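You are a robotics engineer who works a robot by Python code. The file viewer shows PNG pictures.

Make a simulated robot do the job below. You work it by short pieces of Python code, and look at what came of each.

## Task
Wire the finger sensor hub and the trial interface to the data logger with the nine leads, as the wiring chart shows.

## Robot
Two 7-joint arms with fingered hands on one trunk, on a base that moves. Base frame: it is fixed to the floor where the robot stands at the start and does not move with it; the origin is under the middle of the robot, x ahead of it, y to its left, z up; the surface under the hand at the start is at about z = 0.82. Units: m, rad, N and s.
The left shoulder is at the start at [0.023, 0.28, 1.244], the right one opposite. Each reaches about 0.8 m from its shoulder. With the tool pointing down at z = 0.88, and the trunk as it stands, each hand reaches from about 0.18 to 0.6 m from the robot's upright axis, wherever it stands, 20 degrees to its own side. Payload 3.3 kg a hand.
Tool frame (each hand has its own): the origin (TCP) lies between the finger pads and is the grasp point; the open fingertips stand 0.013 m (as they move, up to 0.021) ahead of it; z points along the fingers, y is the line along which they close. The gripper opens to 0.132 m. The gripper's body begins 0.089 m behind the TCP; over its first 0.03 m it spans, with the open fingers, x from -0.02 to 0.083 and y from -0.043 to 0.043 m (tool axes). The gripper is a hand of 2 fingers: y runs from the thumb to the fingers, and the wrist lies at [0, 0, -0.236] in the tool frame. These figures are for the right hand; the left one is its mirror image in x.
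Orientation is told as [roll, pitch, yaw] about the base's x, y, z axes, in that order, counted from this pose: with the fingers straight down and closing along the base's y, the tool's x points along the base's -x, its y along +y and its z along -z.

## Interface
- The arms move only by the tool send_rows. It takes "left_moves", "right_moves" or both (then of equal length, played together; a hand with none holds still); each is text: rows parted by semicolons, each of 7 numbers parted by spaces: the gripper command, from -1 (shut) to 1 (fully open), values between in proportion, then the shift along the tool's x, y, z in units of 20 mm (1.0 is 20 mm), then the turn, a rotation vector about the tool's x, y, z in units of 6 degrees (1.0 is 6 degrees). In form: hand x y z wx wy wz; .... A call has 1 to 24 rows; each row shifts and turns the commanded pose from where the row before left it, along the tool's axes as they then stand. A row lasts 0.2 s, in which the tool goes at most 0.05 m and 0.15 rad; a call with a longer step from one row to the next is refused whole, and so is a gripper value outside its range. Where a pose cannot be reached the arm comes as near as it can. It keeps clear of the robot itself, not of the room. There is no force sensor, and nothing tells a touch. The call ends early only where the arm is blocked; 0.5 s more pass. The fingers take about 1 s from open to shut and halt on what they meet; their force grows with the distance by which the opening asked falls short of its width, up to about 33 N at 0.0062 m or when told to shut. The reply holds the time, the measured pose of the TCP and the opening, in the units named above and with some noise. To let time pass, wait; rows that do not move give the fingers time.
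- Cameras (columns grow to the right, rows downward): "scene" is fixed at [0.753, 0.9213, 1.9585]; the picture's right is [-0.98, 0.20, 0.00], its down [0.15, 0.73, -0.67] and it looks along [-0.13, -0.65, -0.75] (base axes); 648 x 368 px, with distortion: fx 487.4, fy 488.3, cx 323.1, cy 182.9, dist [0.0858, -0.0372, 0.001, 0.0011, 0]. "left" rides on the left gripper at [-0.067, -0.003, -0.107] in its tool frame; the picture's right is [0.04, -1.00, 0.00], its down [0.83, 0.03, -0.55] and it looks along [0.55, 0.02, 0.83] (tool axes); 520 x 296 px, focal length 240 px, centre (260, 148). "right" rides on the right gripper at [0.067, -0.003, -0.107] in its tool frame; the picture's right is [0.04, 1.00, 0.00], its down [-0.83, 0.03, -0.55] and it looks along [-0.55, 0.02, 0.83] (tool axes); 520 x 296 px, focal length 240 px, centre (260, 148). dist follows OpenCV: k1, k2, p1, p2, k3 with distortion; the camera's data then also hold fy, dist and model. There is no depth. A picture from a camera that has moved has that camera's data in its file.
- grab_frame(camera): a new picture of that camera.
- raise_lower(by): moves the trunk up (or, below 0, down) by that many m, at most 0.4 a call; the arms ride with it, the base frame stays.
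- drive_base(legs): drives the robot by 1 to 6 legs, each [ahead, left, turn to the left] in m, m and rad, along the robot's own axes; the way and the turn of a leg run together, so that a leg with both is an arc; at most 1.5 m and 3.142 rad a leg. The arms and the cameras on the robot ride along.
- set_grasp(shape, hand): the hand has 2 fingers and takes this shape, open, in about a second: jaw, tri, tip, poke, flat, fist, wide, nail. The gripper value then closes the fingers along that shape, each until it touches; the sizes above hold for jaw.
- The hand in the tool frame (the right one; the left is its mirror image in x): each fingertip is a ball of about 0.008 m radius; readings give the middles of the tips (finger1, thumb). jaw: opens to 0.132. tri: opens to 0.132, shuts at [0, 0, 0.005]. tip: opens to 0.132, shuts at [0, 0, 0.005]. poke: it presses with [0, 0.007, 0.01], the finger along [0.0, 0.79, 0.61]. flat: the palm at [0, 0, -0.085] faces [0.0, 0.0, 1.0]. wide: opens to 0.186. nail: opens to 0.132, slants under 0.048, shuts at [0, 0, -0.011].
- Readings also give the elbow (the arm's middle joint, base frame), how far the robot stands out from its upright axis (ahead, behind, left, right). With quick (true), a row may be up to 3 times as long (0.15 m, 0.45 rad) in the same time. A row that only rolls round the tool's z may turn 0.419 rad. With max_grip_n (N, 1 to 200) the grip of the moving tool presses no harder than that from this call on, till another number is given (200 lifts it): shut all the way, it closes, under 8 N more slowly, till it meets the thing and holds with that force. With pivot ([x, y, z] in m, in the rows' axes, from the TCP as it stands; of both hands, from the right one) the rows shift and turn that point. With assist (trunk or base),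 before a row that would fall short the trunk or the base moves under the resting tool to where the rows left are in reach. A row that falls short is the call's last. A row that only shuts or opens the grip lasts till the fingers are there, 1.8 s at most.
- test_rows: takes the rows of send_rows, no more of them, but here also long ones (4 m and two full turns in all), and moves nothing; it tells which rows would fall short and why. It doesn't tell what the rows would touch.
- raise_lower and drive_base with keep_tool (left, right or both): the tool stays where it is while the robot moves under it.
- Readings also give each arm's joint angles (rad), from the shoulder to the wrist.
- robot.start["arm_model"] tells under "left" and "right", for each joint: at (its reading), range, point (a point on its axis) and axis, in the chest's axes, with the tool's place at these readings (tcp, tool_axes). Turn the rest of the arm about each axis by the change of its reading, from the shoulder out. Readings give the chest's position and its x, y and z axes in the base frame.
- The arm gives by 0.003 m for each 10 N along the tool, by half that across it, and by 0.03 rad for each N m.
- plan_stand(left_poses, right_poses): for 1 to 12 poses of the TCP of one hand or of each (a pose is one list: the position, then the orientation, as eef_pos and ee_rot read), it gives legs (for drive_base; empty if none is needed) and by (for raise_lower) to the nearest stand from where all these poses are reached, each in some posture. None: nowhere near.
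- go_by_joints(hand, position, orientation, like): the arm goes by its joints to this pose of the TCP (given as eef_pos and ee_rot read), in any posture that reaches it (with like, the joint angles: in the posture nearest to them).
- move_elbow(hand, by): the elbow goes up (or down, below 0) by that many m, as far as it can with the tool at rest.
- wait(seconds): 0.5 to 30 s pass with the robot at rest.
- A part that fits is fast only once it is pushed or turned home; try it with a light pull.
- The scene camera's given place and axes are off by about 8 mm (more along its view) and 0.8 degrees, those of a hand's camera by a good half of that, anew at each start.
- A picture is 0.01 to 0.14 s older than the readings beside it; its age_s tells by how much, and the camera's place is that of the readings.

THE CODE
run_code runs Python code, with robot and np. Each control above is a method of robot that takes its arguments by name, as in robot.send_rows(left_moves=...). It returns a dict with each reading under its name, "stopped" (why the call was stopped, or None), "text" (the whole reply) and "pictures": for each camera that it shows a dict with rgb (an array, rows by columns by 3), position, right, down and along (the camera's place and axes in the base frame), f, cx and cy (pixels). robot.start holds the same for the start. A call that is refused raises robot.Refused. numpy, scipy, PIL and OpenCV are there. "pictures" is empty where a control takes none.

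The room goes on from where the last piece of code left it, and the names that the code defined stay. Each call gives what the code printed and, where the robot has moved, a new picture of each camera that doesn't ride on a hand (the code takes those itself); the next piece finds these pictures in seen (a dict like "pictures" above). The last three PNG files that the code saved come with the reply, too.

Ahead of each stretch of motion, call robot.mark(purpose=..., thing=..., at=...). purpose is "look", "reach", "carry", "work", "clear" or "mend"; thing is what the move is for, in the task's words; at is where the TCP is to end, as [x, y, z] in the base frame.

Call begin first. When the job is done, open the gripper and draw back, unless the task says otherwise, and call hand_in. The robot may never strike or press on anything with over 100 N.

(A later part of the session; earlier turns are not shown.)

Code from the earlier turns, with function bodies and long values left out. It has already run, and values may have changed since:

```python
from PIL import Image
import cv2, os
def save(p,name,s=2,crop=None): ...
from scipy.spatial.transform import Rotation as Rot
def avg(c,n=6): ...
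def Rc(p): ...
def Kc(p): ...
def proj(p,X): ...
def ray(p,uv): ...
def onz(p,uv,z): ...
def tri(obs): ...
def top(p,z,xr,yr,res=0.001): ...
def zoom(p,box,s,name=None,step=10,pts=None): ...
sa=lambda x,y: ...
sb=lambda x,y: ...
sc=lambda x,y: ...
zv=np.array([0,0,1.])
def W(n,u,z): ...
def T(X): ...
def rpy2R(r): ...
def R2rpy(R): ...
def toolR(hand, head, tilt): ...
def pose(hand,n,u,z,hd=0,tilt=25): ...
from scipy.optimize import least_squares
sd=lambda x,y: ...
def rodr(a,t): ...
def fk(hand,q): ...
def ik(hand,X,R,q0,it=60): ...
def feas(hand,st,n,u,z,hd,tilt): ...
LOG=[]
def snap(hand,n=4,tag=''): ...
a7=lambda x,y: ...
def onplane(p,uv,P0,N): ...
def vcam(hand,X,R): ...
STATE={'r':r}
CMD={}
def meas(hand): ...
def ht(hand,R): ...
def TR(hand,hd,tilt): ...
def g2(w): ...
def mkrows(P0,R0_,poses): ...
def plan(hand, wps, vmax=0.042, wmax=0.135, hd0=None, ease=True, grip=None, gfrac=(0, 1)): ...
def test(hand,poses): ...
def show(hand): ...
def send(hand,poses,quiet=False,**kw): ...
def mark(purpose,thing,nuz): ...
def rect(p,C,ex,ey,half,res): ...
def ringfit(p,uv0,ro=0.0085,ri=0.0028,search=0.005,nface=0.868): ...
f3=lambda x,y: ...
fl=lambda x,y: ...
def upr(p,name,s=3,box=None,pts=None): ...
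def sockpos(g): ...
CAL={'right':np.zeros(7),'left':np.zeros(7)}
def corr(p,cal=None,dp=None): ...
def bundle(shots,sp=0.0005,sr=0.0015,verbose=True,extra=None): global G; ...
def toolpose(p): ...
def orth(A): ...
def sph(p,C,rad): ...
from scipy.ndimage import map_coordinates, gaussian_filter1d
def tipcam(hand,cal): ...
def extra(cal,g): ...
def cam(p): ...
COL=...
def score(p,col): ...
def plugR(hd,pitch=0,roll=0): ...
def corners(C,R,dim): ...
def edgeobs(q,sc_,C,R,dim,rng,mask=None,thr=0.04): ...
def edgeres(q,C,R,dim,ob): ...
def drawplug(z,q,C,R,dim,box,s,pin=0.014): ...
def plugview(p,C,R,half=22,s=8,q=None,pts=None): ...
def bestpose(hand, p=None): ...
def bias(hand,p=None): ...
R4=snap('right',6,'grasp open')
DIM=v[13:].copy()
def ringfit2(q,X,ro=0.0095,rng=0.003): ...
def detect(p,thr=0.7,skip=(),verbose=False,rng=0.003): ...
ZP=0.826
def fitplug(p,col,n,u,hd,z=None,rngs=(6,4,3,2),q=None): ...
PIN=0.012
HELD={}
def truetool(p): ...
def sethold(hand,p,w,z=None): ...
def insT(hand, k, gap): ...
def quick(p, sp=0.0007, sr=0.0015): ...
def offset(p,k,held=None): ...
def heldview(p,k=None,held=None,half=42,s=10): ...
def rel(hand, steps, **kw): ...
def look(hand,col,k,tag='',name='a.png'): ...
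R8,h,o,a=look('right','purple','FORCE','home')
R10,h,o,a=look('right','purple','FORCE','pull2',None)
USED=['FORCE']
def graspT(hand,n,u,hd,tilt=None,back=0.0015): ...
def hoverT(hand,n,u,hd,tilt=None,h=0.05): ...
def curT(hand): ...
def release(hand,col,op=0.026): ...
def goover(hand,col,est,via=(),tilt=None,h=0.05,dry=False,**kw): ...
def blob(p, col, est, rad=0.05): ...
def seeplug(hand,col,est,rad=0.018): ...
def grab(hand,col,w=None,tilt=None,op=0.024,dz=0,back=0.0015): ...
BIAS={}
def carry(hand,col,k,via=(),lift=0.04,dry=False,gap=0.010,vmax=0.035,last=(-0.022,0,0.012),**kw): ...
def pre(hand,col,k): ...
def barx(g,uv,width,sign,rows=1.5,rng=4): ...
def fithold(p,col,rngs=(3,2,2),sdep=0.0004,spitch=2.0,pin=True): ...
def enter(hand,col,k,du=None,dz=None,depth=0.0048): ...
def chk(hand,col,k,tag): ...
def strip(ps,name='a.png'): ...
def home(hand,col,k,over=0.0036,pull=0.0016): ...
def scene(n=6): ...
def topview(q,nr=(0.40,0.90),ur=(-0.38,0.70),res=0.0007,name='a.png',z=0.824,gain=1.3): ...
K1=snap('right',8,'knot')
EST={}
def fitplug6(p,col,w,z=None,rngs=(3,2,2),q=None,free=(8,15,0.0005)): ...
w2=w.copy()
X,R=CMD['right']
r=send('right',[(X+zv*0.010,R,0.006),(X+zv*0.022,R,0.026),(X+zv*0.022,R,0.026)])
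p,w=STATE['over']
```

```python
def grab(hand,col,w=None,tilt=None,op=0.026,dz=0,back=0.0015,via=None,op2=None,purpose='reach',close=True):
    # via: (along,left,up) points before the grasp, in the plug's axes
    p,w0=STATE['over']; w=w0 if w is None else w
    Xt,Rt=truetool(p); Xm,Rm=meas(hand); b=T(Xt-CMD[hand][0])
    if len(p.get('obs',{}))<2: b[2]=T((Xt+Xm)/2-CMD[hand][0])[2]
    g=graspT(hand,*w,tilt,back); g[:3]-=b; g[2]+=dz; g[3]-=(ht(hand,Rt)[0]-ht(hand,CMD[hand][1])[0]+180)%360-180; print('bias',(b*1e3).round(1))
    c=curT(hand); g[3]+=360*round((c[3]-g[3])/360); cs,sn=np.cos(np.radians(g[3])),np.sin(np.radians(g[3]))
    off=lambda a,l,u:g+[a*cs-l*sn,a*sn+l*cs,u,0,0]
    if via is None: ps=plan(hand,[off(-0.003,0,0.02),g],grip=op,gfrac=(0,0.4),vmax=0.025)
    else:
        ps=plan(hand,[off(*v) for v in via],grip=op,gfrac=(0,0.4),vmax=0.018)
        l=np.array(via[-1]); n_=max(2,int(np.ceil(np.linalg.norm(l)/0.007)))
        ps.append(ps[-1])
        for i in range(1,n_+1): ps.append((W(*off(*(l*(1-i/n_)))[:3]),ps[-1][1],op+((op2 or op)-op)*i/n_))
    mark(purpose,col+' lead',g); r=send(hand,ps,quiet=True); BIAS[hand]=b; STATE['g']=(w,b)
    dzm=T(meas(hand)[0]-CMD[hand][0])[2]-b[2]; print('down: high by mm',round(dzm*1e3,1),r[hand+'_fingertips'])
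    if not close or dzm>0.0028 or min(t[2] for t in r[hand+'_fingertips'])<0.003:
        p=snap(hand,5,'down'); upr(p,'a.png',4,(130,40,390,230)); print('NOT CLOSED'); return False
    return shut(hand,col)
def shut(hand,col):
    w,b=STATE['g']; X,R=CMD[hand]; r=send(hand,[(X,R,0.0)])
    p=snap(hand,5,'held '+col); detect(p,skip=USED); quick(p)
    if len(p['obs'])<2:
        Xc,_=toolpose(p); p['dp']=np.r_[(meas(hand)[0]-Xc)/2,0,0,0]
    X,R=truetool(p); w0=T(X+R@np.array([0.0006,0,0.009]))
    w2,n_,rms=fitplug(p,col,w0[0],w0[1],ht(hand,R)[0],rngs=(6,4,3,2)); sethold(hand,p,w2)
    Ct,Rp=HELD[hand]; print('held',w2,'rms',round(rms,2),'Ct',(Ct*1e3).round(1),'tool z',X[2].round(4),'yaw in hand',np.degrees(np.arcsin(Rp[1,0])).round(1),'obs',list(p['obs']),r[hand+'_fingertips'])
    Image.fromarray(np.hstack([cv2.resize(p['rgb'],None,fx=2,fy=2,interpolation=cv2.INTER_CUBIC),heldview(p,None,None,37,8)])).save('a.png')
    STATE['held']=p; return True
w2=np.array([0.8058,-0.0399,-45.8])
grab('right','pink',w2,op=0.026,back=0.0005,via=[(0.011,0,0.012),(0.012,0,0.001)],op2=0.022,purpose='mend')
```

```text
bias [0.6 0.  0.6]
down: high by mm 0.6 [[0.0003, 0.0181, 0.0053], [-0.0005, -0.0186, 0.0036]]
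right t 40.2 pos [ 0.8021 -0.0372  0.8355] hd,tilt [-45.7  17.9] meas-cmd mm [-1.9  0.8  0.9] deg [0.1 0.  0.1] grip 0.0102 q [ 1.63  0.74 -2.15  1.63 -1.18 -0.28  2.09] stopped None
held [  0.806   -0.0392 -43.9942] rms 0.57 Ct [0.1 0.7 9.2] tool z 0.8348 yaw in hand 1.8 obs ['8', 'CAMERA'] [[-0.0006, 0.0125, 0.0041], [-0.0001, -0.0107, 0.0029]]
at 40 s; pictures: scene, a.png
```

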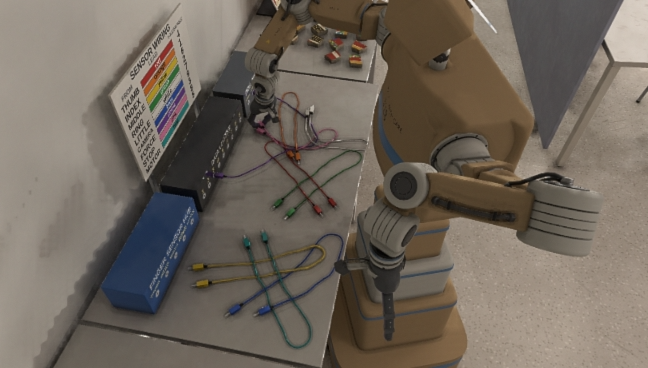

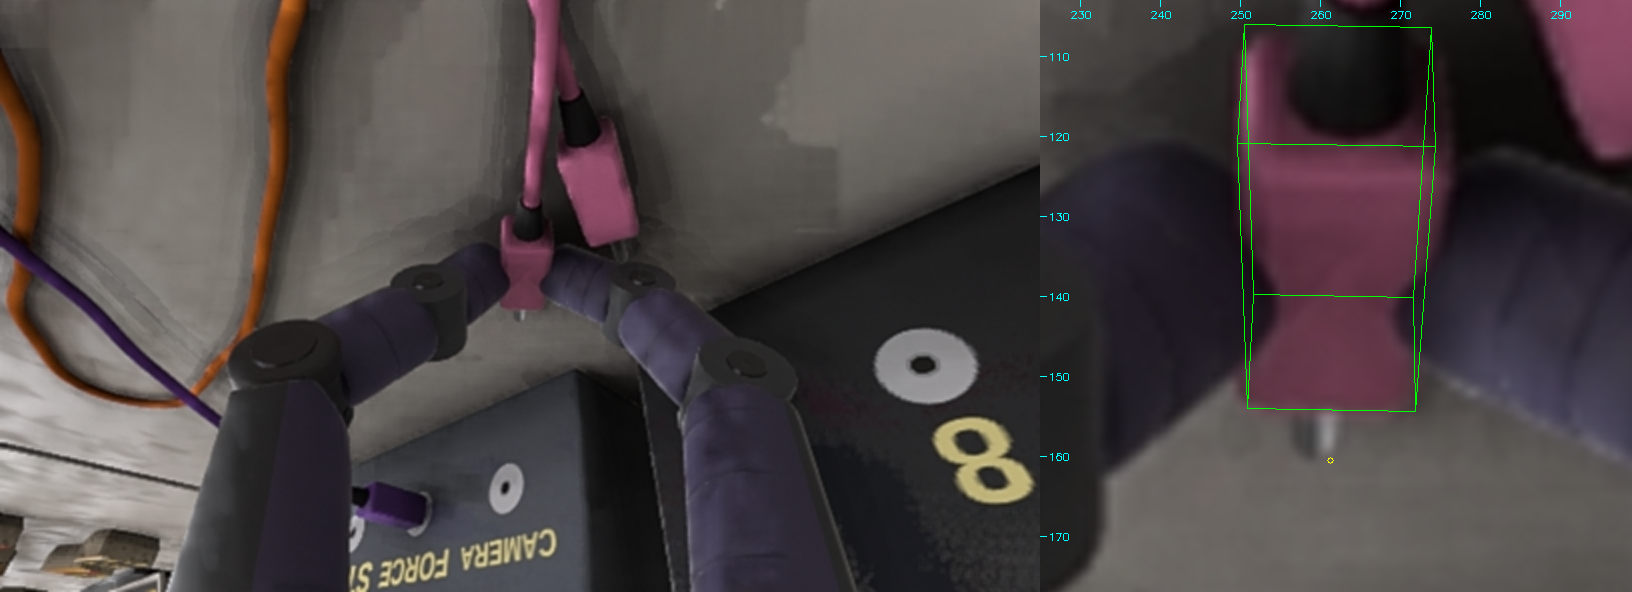

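```python
def edgey(g,uv,sign,half=3,rng=4):
    ys=np.arange(-rng-2,rng+2.01,0.1); xs=np.arange(-half,half+.01,0.5); Xg,Yg=np.meshgrid(uv[0]+xs,uv[1]+ys)
    d=sign*gaussian_filter1d(map_coordinates(g,[Yg,Xg],order=3).mean(1),7,order=1)*10; d[np.abs(ys)>rng]=0; k=d.argmax(); return uv[1]+ys[k],d[k]
def barw(g,uv,w0,rows=1.0,rng=4):
    xs=np.arange(-rng-w0,rng+w0+.01,0.1); ys=np.arange(-rows,rows+.01,0.5); Xg,Yg=np.meshgrid(uv[0]+xs,uv[1]+ys)
    d=gaussian_filter1d(map_coordinates(g,[Yg,Xg],order=3).mean(0),7,order=1)*10; cs=np.arange(-rng,rng+.01,0.05); best=(-9,0,0)
    for w in np.arange(w0-2,w0+2.01,0.25):
        l=np.clip(np.interp(cs-w/2,xs,d),0,None); r_=np.clip(-np.interp(cs+w/2,xs,d),0,None); s=np.sqrt(l*r_); k=s.argmax()
        if s[k]>best[0]: best=(s[k],cs[k],w)
    return uv[0]+best[1],best[0],best[2]
FEAT=dict(boot=np.array([-0.0155,0,0.0]),back=np.array([-0.0137,0,0.003]),front=np.array([0.0105,0,0.0052]),yf=np.array([0.0137,0,0.00555]),yb=np.array([-0.014,0,0.0037]))
def feats(p,col,q,C,R):
    g=p['rgb'].astype(float); pr=lambda k:proj(q,C+R@FEAT[k])[0]; px=q['f']/np.linalg.norm(C-q['position'])
    if COL[col] is None: ch=g.min(2)
    else:
        c=np.array(COL[col],float); c-=c.mean(); c/=np.linalg.norm(c); ch=(g*np.array([0.95,1.0,1.05]))@c
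    lum=g.max(2); m={}
    m['boot']=barw(-np.log(lum+10)*40,pr('boot'),13.2,1.5); m['back']=barw(ch,pr('back'),24.2,2); m['front']=barw(ch,pr('front'),21.0,1.0)
    a=edgey(ch,pr('yf')+[-6,0],-1,1.5); b=edgey(ch,pr('yf')+[6,0],-1,1.5); m['yf']=((a[0]+b[0])/2,min(a[1],b[1]))
    m['yb']=edgey(np.log(lum+10)*40,pr('yb'),1,1.5); return m
def fithold(p,col,held=None,sdep=0.0003,spitch=3.0,ontable=False):
    hand=p['hand']; q=tipcam(hand,CAL[hand]); C0,R0_=held or HELD[hand]
    d=C0-q['position']; d/=np.linalg.norm(d); e=np.cross([0,1.,0],d); e/=np.linalg.norm(e); B=np.array([[0,1.,0],e,d])
    if ontable: B=np.array([[0,1.,0],R0_[:,0],R0_[:,2]]); sdep=0.00002
    P_=lambda v:(C0+v[:3]@B,R0_@Rot.from_euler('ZY',[v[3],-v[4]],degrees=True).as_matrix()); v=np.zeros(5)
    for it in range(3):
        m=feats(p,col,q,*P_(v))
        def res(v):
            C,R=P_(v); o=[(proj(q,C+R@FEAT[k])[0,0 if k[0]!='y' else 1]-m[k][0])/0.25*min(1,max(m[k][1],0)/3) for k in FEAT]
            return np.r_[o,v/[.003,.002,sdep,4,spitch]]
        s=least_squares(res,v,x_scale=[.001]*3+[1,1]); v=s.x
    STATE['feat']={k:np.round(m[k],1).tolist() for k in m}; STATE['fres']=(s.fun[:5]*0.25).round(2)
    return P_(v),v
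bytag=lambda t:[p for p in LOG if p['tag']==t][-1]
# set the two lengthwise features on pictures of a plug that lay flat on the table
ims=[]
for p,col,w in [(R4,'purple',(.8086,-.1791,8.8)),(bytag('held purple'),'purple',(.7956,-.1196,10.7)),(bytag('held pink'),'pink',(.806,-.0392,-46))]:
    X,R=truetool(p); h0=(R.T@(W(w[0],w[1],ZP)-X),R.T@plugR(w[2])); h,v_=fithold(p,col,h0,ontable=True); print(p['tag'],(v_*[1e3,1e3,1e3,1,1]).round(1),STATE['feat'],STATE['fres']); ims.append(heldview(p,None,h,37,7))
Image.fromarray(np.hstack(ims)).save('a.png')
```

```text
grasp open [-0.2  0.3  0.  -0.  -0.5] {'boot': [258.6, 6.0, 14.2], 'back': [257.9, 9.2, 25.0], 'front': [256.3, 10.5, 21.2], 'yf': [154.7, 12.3], 'yb': [119.3, 16.4]} [-0.22  0.23 -0.02  0.   -0.01]
held purple [-0.1  0.4  0.   0.3 -1.1] {'boot': [262.4, 10.0, 15.0], 'back': [261.9, 10.7, 25.4], 'front': [260.4, 9.0, 21.5], 'yf': [153.5, 10.4], 'yb': [118.3, 16.5]} [-0.12  0.13 -0.01  0.01 -0.01]
held pink [ 0.   0.8  0.  -0.2 -2.2] {'boot': [263.4, 10.3, 15.2], 'back': [262.7, 5.9, 25.7], 'front': [260.7, 7.4, 21.5], 'yf': [154.5, 8.7], 'yb': [120.2, 20.3]} [-0.22  0.24 -0.02  0.02 -0.02]
at 40 s; pictures: a.png
```

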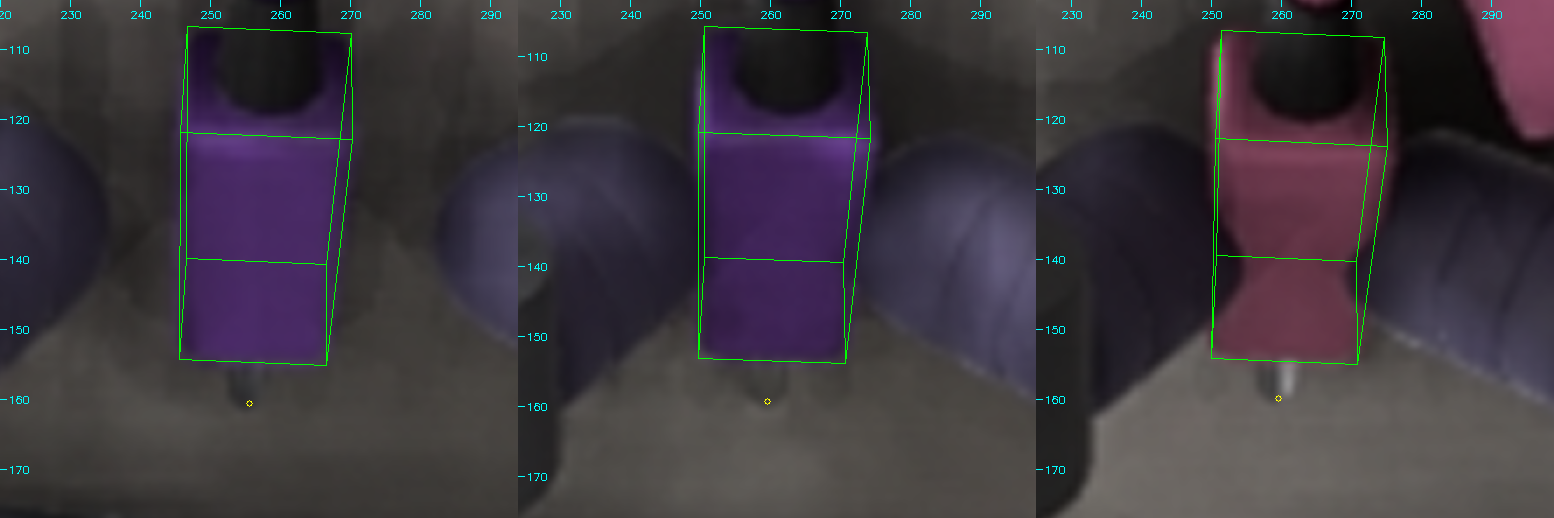

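```python
FEAT['yb']=np.array([-0.014,0,0.0039])
HELD['right']=fithold(STATE['held'],'pink',h0,ontable=True)[0]
def shut(hand,col):
    w,b=STATE['g']; X,R=CMD[hand]; r=send(hand,[(X,R,0.0)],quiet=True)
    p=snap(hand,5,'held '+col); detect(p,skip=USED); quick(p)
    if len(p['obs'])<2:
        Xc,_=toolpose(p); p['dp']=np.r_[(meas(hand)[0]-Xc)/2,0,0,0]
    X,R=truetool(p); w0=T(X+R@np.array([0.0004,0,0.009])); sethold(hand,p,[w0[0],w0[1],ht(hand,R)[0]])
    HELD[hand],v_=fithold(p,col,ontable=True); Ct,Rp=HELD[hand]
    print('held Ct',(Ct*1e3).round(1),'yaw,pitch',v_[3:].round(1),'tool z',X[2].round(4),'obs',list(p['obs']),'grip',r[hand+'_grip_width'],r[hand+'_fingertips'],STATE['feat'],STATE['fres'])
    Image.fromarray(np.hstack([cv2.resize(p['rgb'],None,fx=2,fy=2,interpolation=cv2.INTER_CUBIC),heldview(p,None,None,37,8)])).save('a.png')
    STATE['held']=p; return True
def pre(hand,col,k):
    p=snap(hand,6,'pre '+k); detect(p,skip=USED,thr=0.6,rng=0.004); e=quick(p); h,v_=fithold(p,col); o,a=offset(p,k,h)
    print('obs',list(p['obs']),'res',None if e is None else round(e,2),'slip',(v_*[1e3,1e3,1e3,1,1]).round(1),'tip mm',(o*1000).round(1),'ang',a.round(1),'bias',(T(truetool(p)[0]-CMD[hand][0])*1000).round(1),'dp',(p['dp']*1e3).round(1))
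    print(STATE['feat'],STATE['fres'],STATE['r'][hand+'_fingertips'])
    Image.fromarray(np.hstack([cv2.resize(p['rgb'],None,fx=2,fy=2,interpolation=cv2.INTER_CUBIC),heldview(p,k,h,37,8)])).save('a.png')
    STATE['pre']=(p,h,o,a)
carry('right','pink','8',lift=0.025,gap=0.012,last=(-0.008,-0.006,0.004))
```

```text
right t 42.5 pos [0.8236 0.0289 0.8672] hd,tilt [ 0.7 19.8] meas-cmd mm [-0.8  0.2 -0.1] deg [0.4 0.  0.1] grip 0.0102 q [ 1.7   0.79 -2.12  1.75 -1.   -0.34  1.3 ] stopped None
obs ['4', '5', '8', 'CAMERA'] res 0.13 slip [ 0.1 -0.1 -0.  -0.2  0.8] tip mm [-12.9   0.6  -0.8] ang [-0.   0.7] bias [-0.4  0.5 -0.6] dp [ 0.8  1.  -0.2 -0.3  0.1 -0.6]
{'boot': [263.6, 14.8, 14.7], 'back': [263.0, 10.9, 25.7], 'front': [260.8, 6.3, 22.0], 'yf': [154.9, 7.0], 'yb': [120.0, 21.9]} [-0.14  0.15 -0.01 -0.01  0.01] [[-0.0006, 0.0125, 0.0041], [-0.0001, -0.0107, 0.0029]]
at 43 s; pictures: scene, a.png
```

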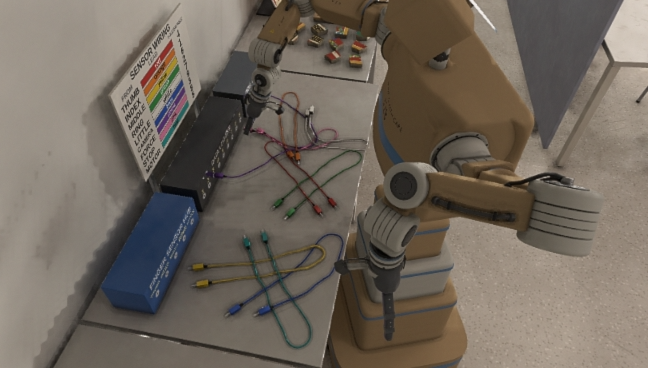

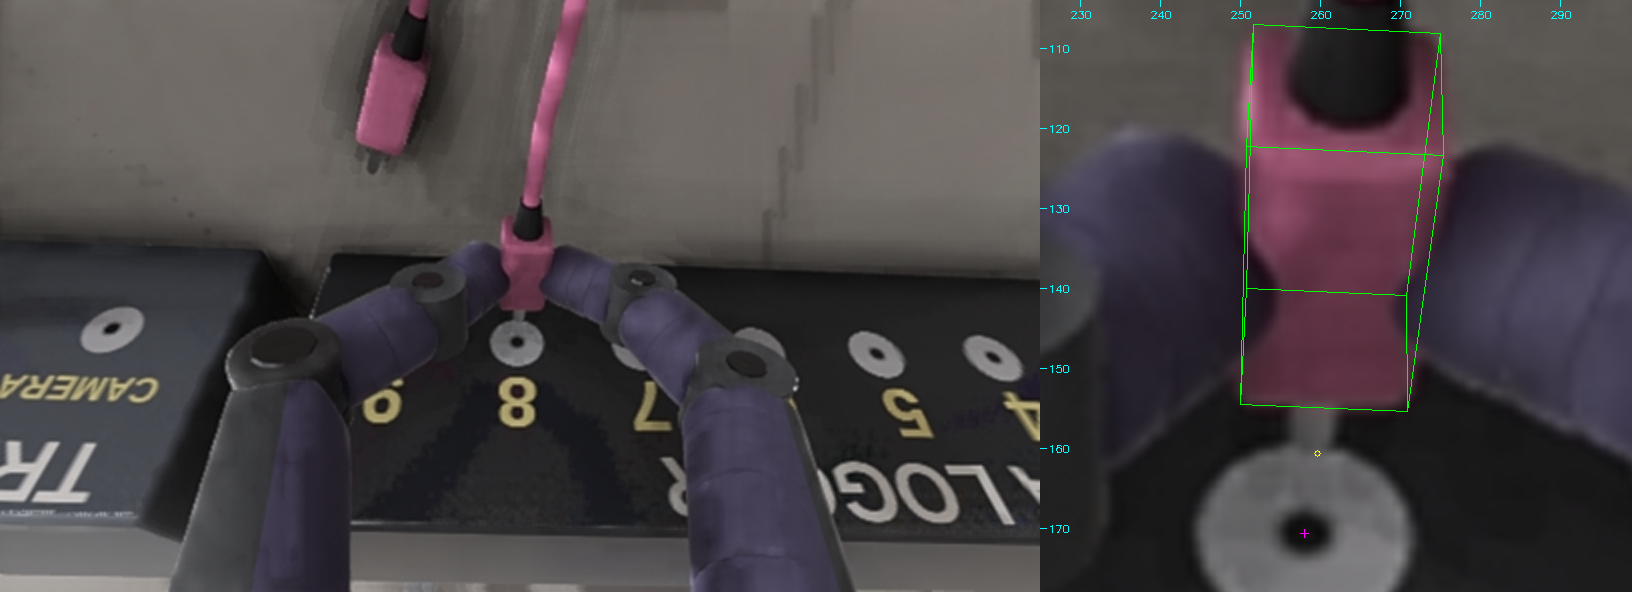

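```python
def plugin(hand,col,k,du=None,dz=None,**kw):
    p,o,lag=enter(hand,col,k,du,dz)
    h,v_=fithold(p,col); print('slip at entry',(v_*[1e3,1e3,1e3,1,1]).round(1))
    if lag[0]<-0.0022 or o[0]<0.0025 or abs(v_[1])>0.0012 or abs(v_[4])>5:
        strip([STATE['pre'][0],p]); print('ENTRY DOUBTFUL'); return False
    home(hand,col,k,**kw); return True
plugin('right','pink','8',du=-0.0003)
```

```text
enter obs ['5', '6', 'CAMERA'] tip mm [3.4 0.4 1. ] lag [-1.4  0.1  1.2] lag(read) [-0.7  0.8  2.2] grip 0.0102
slip at entry [ 0.1  0.3  0.   0.4 -3. ]
home obs ['5', '6', 'CAMERA'] tip mm [10.1  0.3 -0.3] lag [-5.5 -0.1  0.1] lag(read) [-6.  -0.3  0.5] grip 0.0102
pull obs ['5', '6', 'CAMERA'] tip mm [9.7 0.2 0.1] lag [-0.7 -0.1  0.3] lag(read) [-1.3 -0.3  0.6] grip 0.0101
at 45 s; pictures: scene, a.png
```

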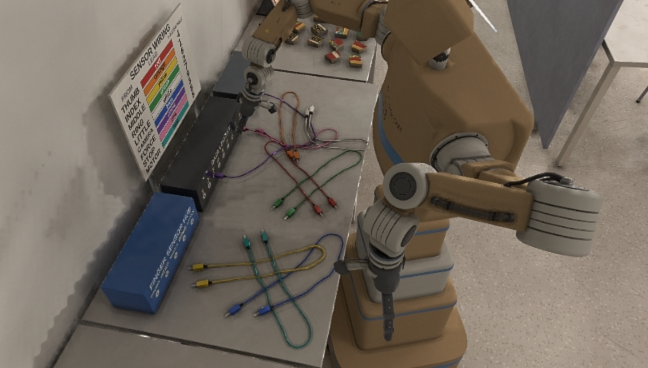

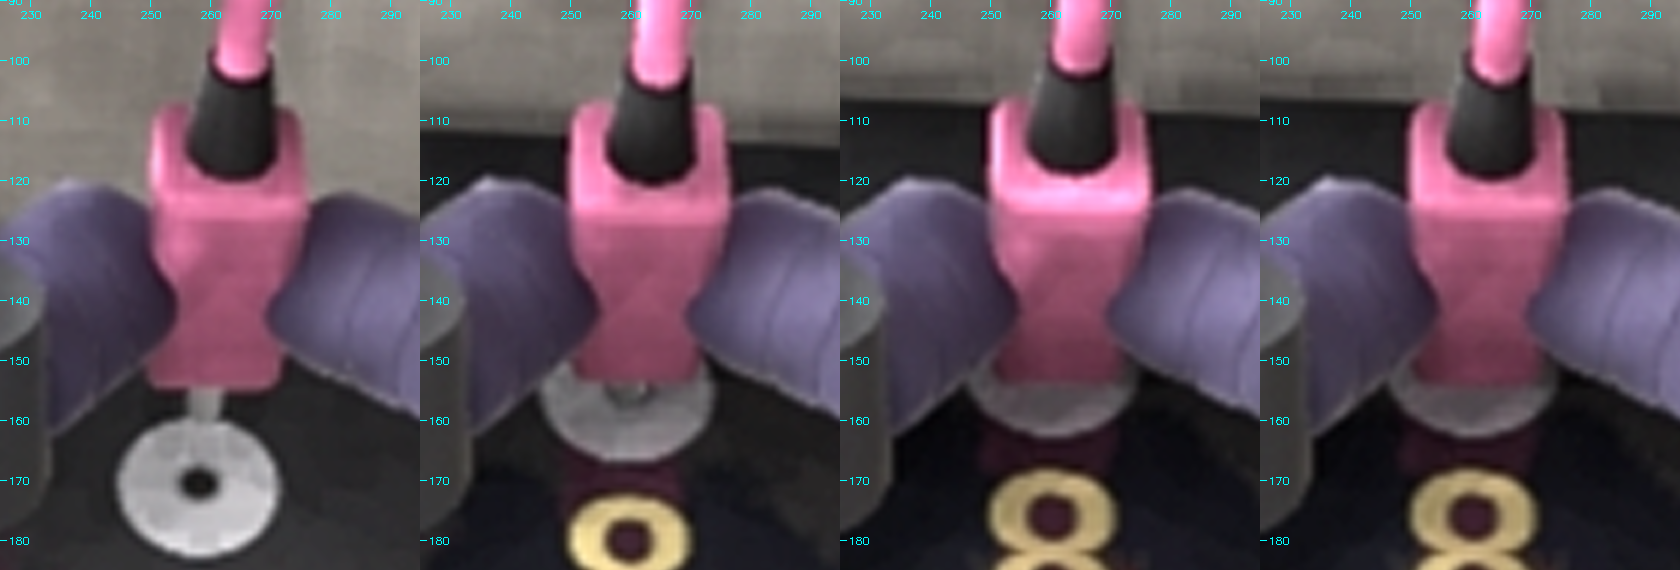

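```python
print(fithold(STATE['home'][0],'pink')[1]*[1e3,1e3,1e3,1,1],STATE['r']['right_fingertips']); show('right')
mark('work','pink lead',insT('right','8',-PIN))
rel('right',[(0.004,0,-0.0003),(0.0068,0,-0.0003),(0.0080,0,-0.0003)])
p1,o1,lag1=chk('right','pink','8','home'); print(fithold(p1,'pink')[1]*[1e3,1e3,1e3,1,1]); strip([STATE['pull'][0],p1])
```

```text
[ 0.1747  0.6005  0.001   0.6002 -0.2043] [[-0.0006, 0.0125, 0.0041], [0.0005, -0.0107, 0.0032]]
right t 45.4 pos [0.8461 0.0288 0.8679] hd,tilt [ 0.8 19.7] meas-cmd mm [-1.7  0.2 -0. ] deg [0.3 0.1 0.1] grip 0.0101 q [ 1.69  0.78 -2.1   1.65 -0.98 -0.29  1.22] stopped None
right t 46.2 pos [0.8481 0.029  0.8669] hd,tilt [ 0.9 19.3] meas-cmd mm [-7.7  0.4 -0.7] deg [0.3 0.5 0.2] grip 0.0102 q [ 1.68  0.77 -2.1   1.62 -0.98 -0.26  1.2 ] stopped None
home obs ['5', '6', 'CAMERA'] tip mm [11.6  0.3 -0.1] lag [-6.8 -0.   0.6] lag(read) [-7.3 -0.1 -0.1] grip 0.0102
[ 0.0836  0.7082  0.0014  0.6121 -0.248 ]
at 46 s; pictures: scene, a.png
```

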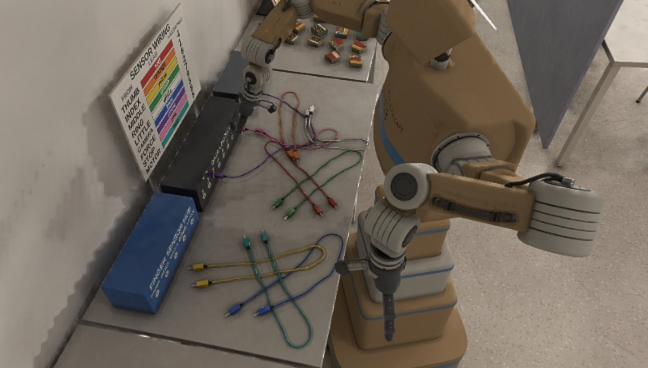

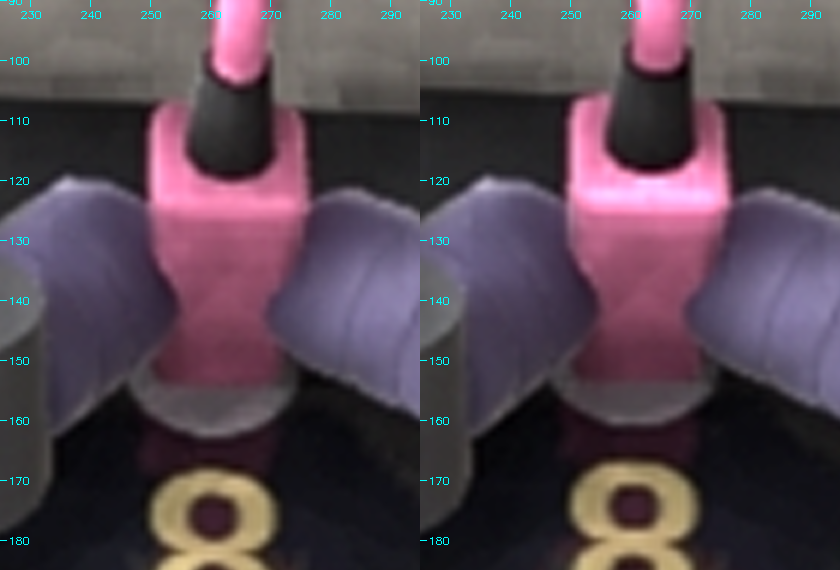

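```python
def cres(p,col):
    # how much of the ring shows beyond the plug's front edge (pixels): about 5.3 when flush
    h,_=fithold(p,col); q=tipcam(p['hand'],CAL[p['hand']]); yf=STATE['feat']['yf'][0]; x=proj(q,h[0]+h[1]@FEAT['yf'])[0,0]
    y,s=edgey(np.log(p['rgb'].astype(float)[:,:,0]+8)*40,(x,yf+7.5),-1,1.5,rng=4.5); return round(float(y-yf),1)
print(cres(STATE['home'][0],'pink'))
rel('right',[(0.0012,0,-0.001),(0.002,0,-0.0016)])
p1,o1,lag1=chk('right','pink','8','home'); print(fithold(p1,'pink')[1]*[1e3,1e3,1e3,1,1],cres(p1,'pink')); strip([STATE['pull'][0],p1])
print([cres(p,'purple') for p in (R8,R10,bytag('home 3'),bytag('pull 3'))])
```

```text
7.3
right t 47.0 pos [0.8499 0.0296 0.8669] hd,tilt [ 0.9 19.3] meas-cmd mm [-7.8  1.   0.9] deg [0.2 0.5 0.3] grip 0.0102 q [ 1.68  0.76 -2.1   1.6  -0.97 -0.26  1.19] stopped None
home obs ['5', '6', 'CAMERA'] tip mm [14.5  0.4 -0.9] lag [-5.8  0.   1.4] lag(read) [-7.4  0.5  1.5] grip 0.0102
[ 0.1045  0.6441 -0.0026  0.6416  0.6641] 5.2
[5.6, 5.4, 5.6, 5.4]
at 47 s; pictures: scene, a.png
```

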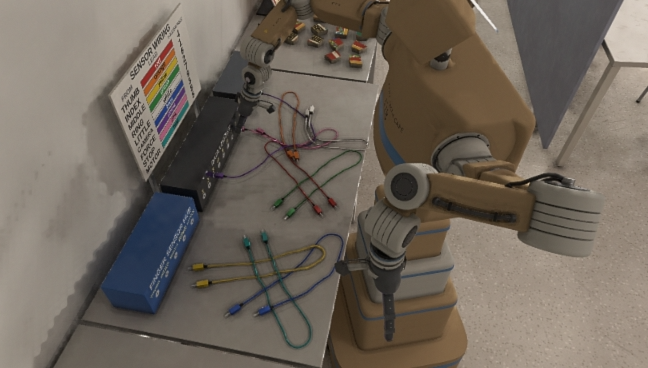

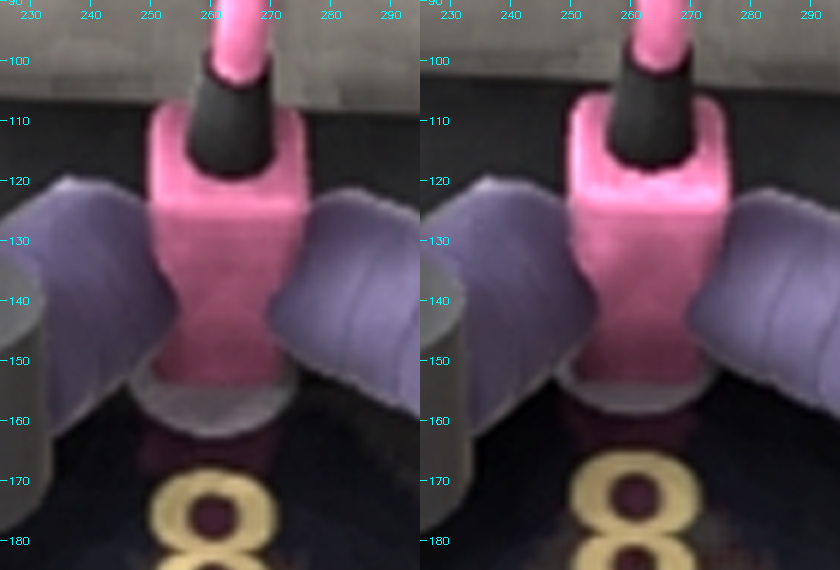

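```python
rel('right',[(-0.0045,0,0.0008),(-0.0082,0,0.0012)])
p2,o2,lag2=chk('right','pink','8','pull'); print(cres(p2,'pink')); strip([p1,p2])
topview(scene(6),(0.4,0.9),(-0.38,0.35),0.0005,'b.png')
```

```text
right t 47.7 pos [0.8512 0.0296 0.8677] hd,tilt [ 0.7 19.8] meas-cmd mm [1.6 1.  0.5] deg [ 0.3 -0.   0. ] grip 0.0101 q [ 1.68  0.77 -2.1   1.63 -0.98 -0.29  1.21] stopped None
pull obs ['5', '6', 'CAMERA'] tip mm [13.6  0.4 -0.4] lag [1.3 0.1 0.4] lag(read) [2.  0.5 1.1] grip 0.0101
5.2
at 48 s; pictures: scene, a.png, b.png
```

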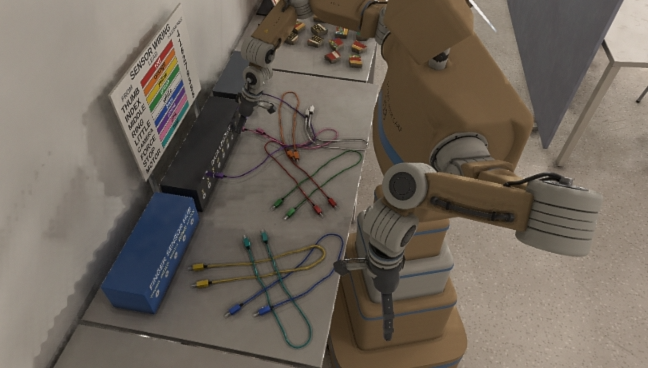

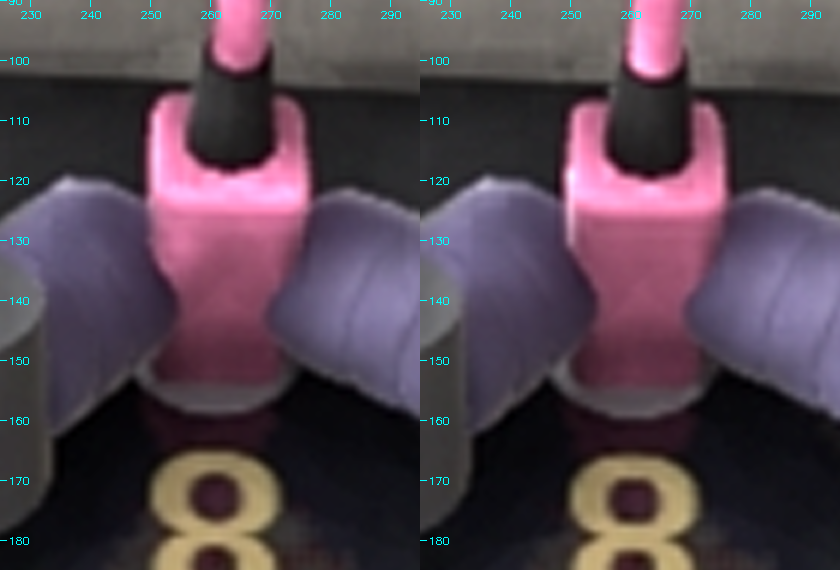

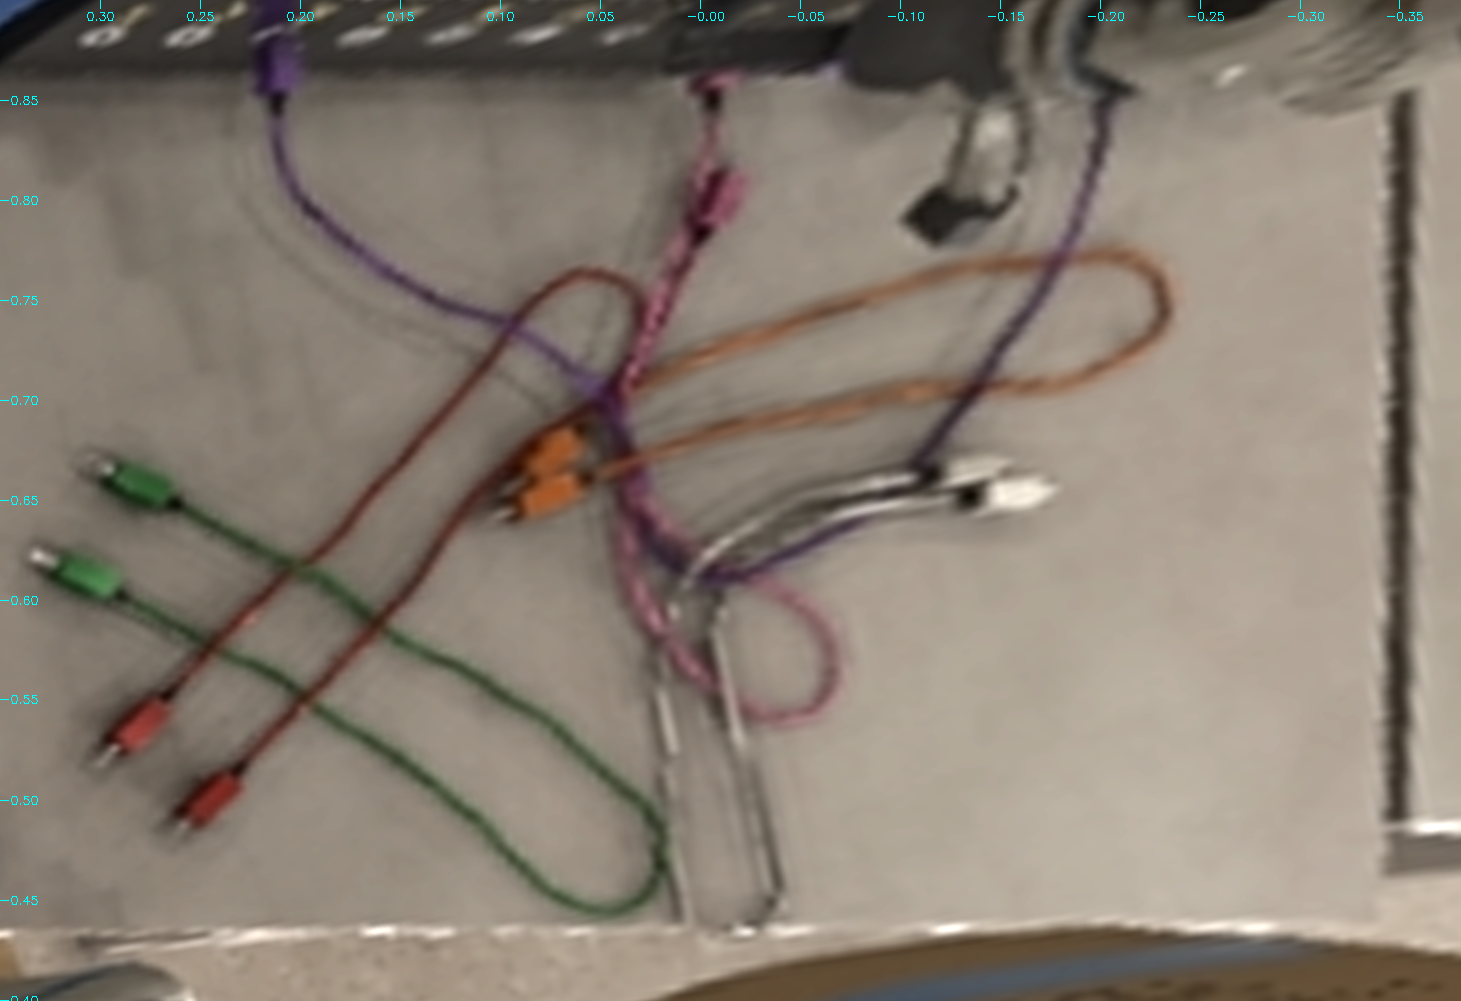

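```python
up=release('right','pink')
hv=np.array([0.727,-0.035,0.885,107,0])
ps=plan('right',[up+[0,0,0.008,0,0],hv],grip=0.028,wmax=0.14); t=test('right',ps); print(len(ps),t); assert t.startswith('every')
mark('reach','orange lead',(0.722,-0.02,0.834)); send('right',ps)
K2=snap('right',8,'orange cord'); K2['dp']=np.r_[(meas('right')[0]-toolpose(K2)[0])/2,0,0,0]
upr(K2,'a.png'); topview(cam(K2),(0.6,0.86),(-0.12,0.2),0.00025,'b.png',z=0.823)
```

```text
16 every row is in reach
right fingertips at the last pose, as now bent (base frame): [[0.636, -0.307, 0.881], [0.678, -0.311, 0.882]]
right t 52.4 pos [ 0.7253 -0.0352  0.8858] hd,tilt [107.1   0.2] meas-cmd mm [-1.7 -0.2  0.8] deg [0.2 0.  0.1] grip 0.027 q [ 1.84  1.01 -2.17  1.93 -1.16 -0.   -0.6 ] stopped None
at 52 s; pictures: scene, a.png, b.png
```

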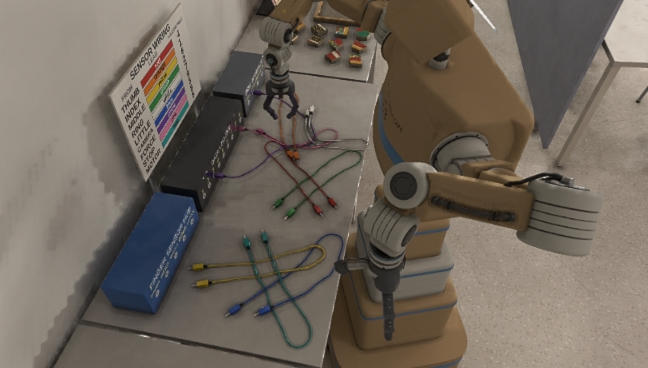

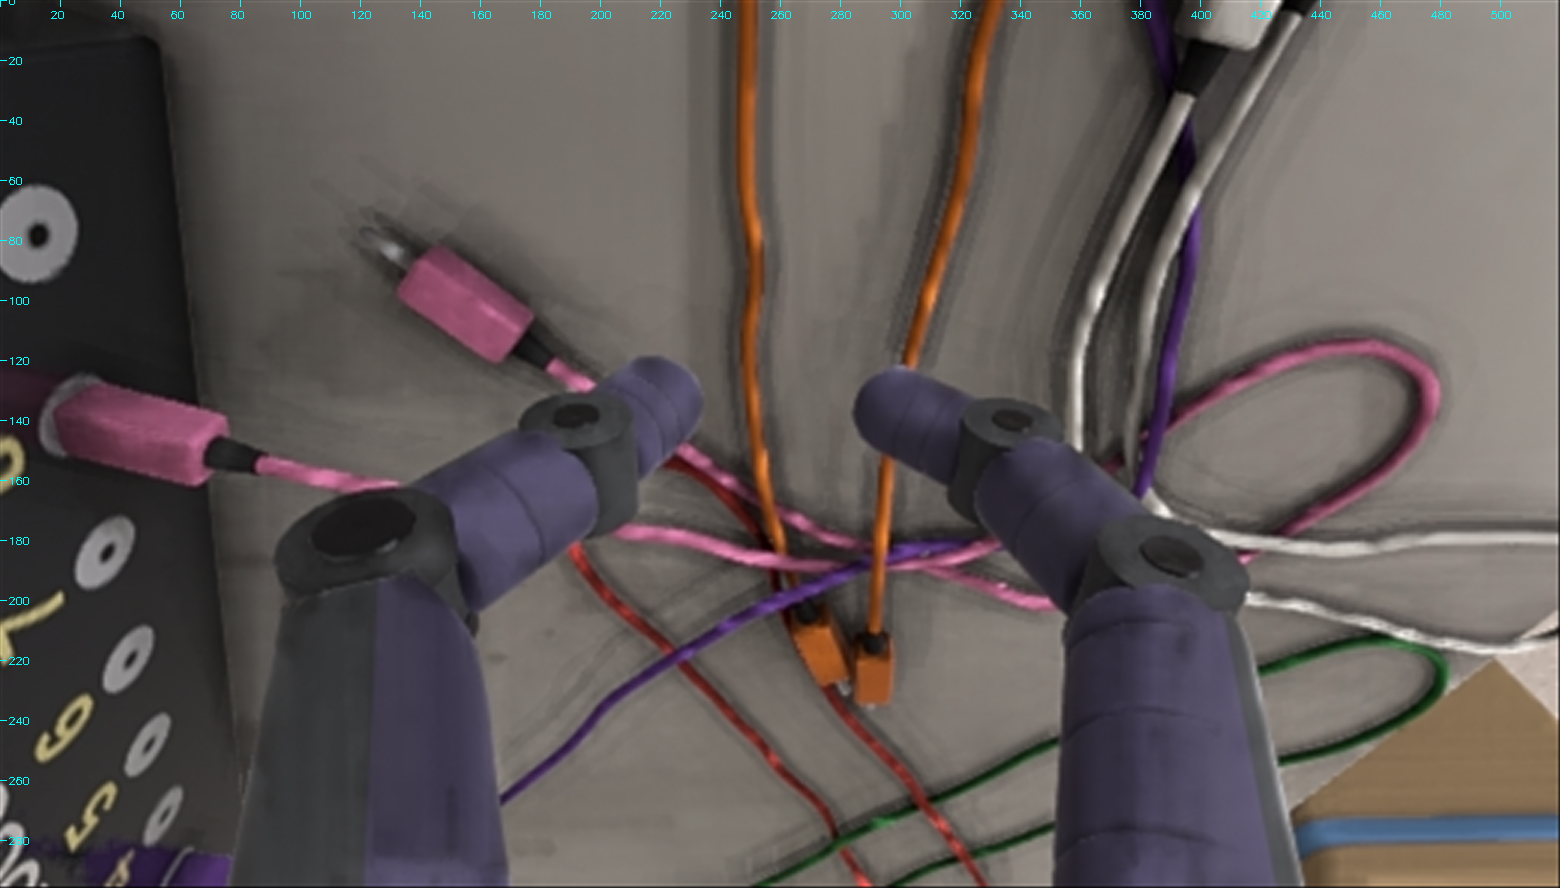

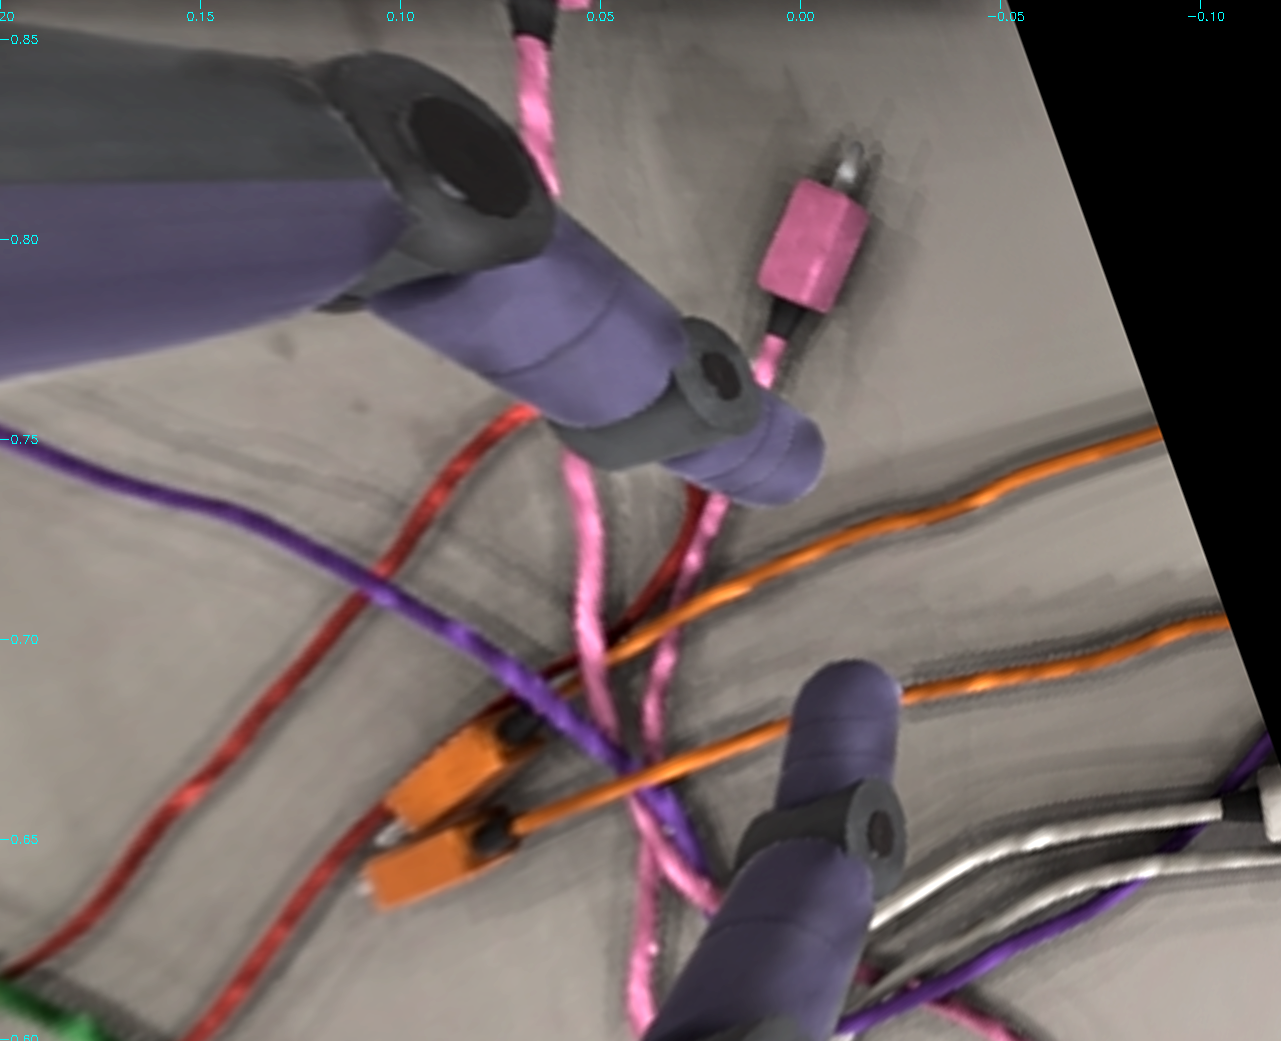

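```python
b=T(truetool(K2)[0]-CMD['right'][0]); print(b)
g=np.array([0.7268,-0.016,0.8345,108,0]); g[:3]-=b
ps=plan('right',[g+[0,-0.002,0.018,0,0],g],grip=0.018,vmax=0.025); X,R,_=ps[-1]
r=send('right',ps+[(X,R,0.018),(X,R,0.0)]); print(r['right_fingertips'])
p=snap('right',4,'pinch'); upr(p,'a.png',5,(150,40,370,250))
```

```text
[-0.0023  0.0002  0.0011]
right t 54.3 pos [ 0.7276 -0.0146  0.8342] hd,tilt [107.9   0. ] meas-cmd mm [-1.6  1.6  0.8] deg [ 0.  -0.1 -0.1] grip 0.0063 q [ 1.67  0.9  -2.17  1.82 -1.04 -0.07 -0.61] stopped None
[[0.0001, 0.0109, 0.0055], [-0.0002, -0.0112, 0.0041]]
at 54 s; pictures: scene, a.png
```

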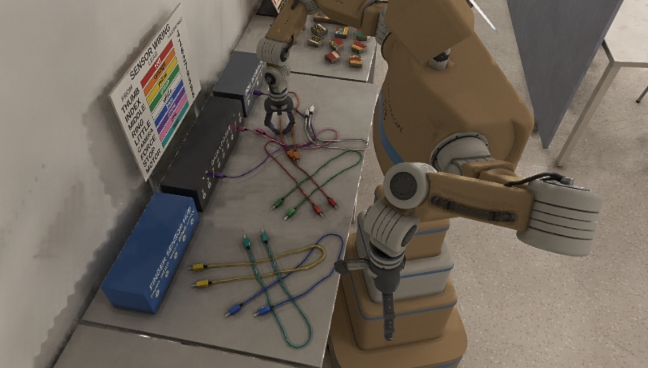

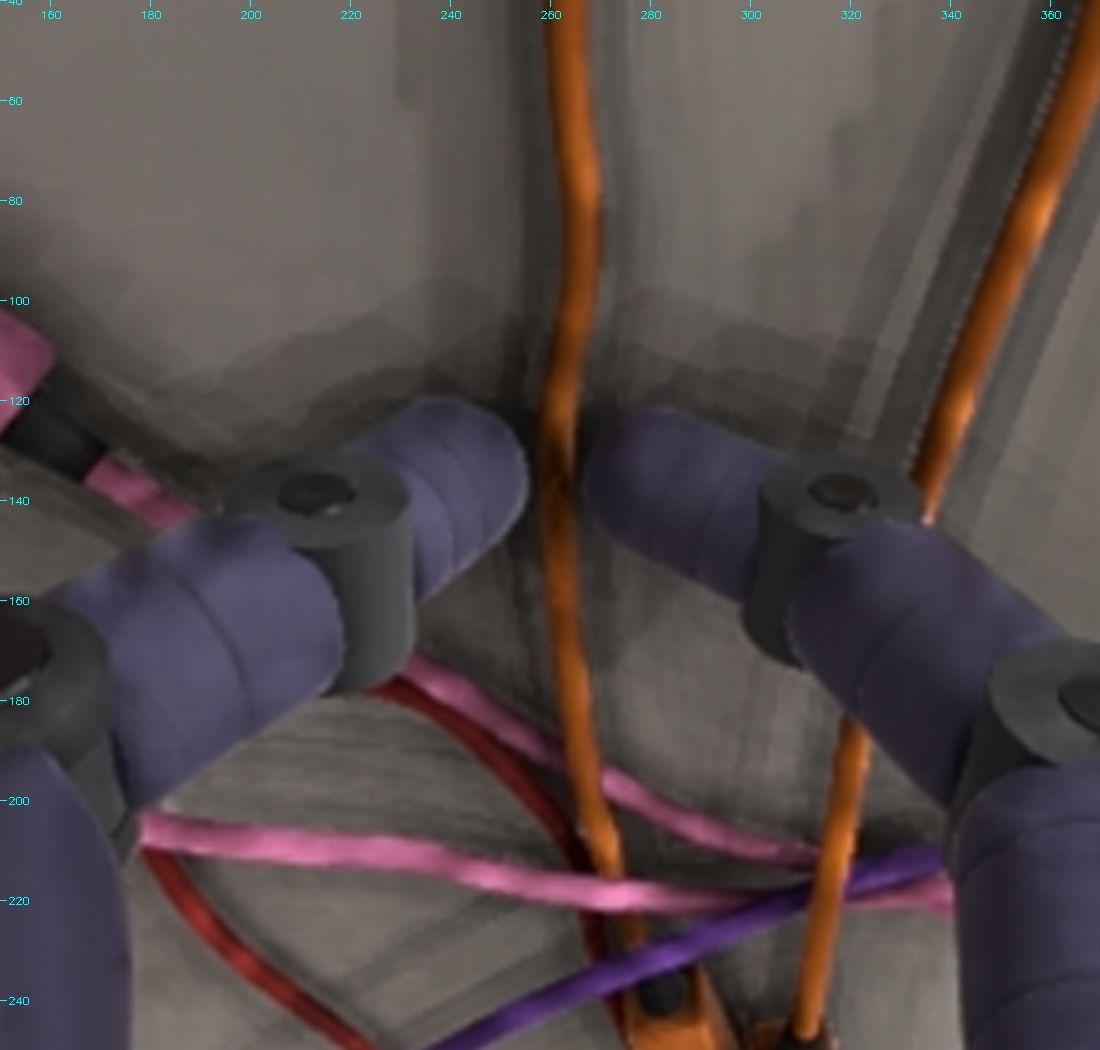

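```python
c=curT('right'); d=np.array([np.cos(np.radians(-70)),np.sin(np.radians(-70))])
tg=c+[0.05*d[0],0.05*d[1],0.010,0,0]
mark('work','orange lead',c+[0.11*d[0],0.11*d[1],0.02,0,0])
r=send('right',plan('right',[tg],vmax=0.012)); print(r['right_fingertips'])
p=snap('right',4,'pinch'); upr(p,'a.png',3)
```

```text
right t 55.9 pos [ 0.7456 -0.0634  0.8428] hd,tilt [107.9   0.1] meas-cmd mm [-0.6 -0.3 -0.6] deg [ 0.1 -0.  -0.1] grip 0.0002 q [ 1.7   1.04 -2.14  1.76 -1.09 -0.03 -0.8 ] stopped None
[[0.0003, 0.0041, 0.0033], [-0.0001, -0.0041, 0.0037]]
at 56 s; pictures: scene, a.png
```

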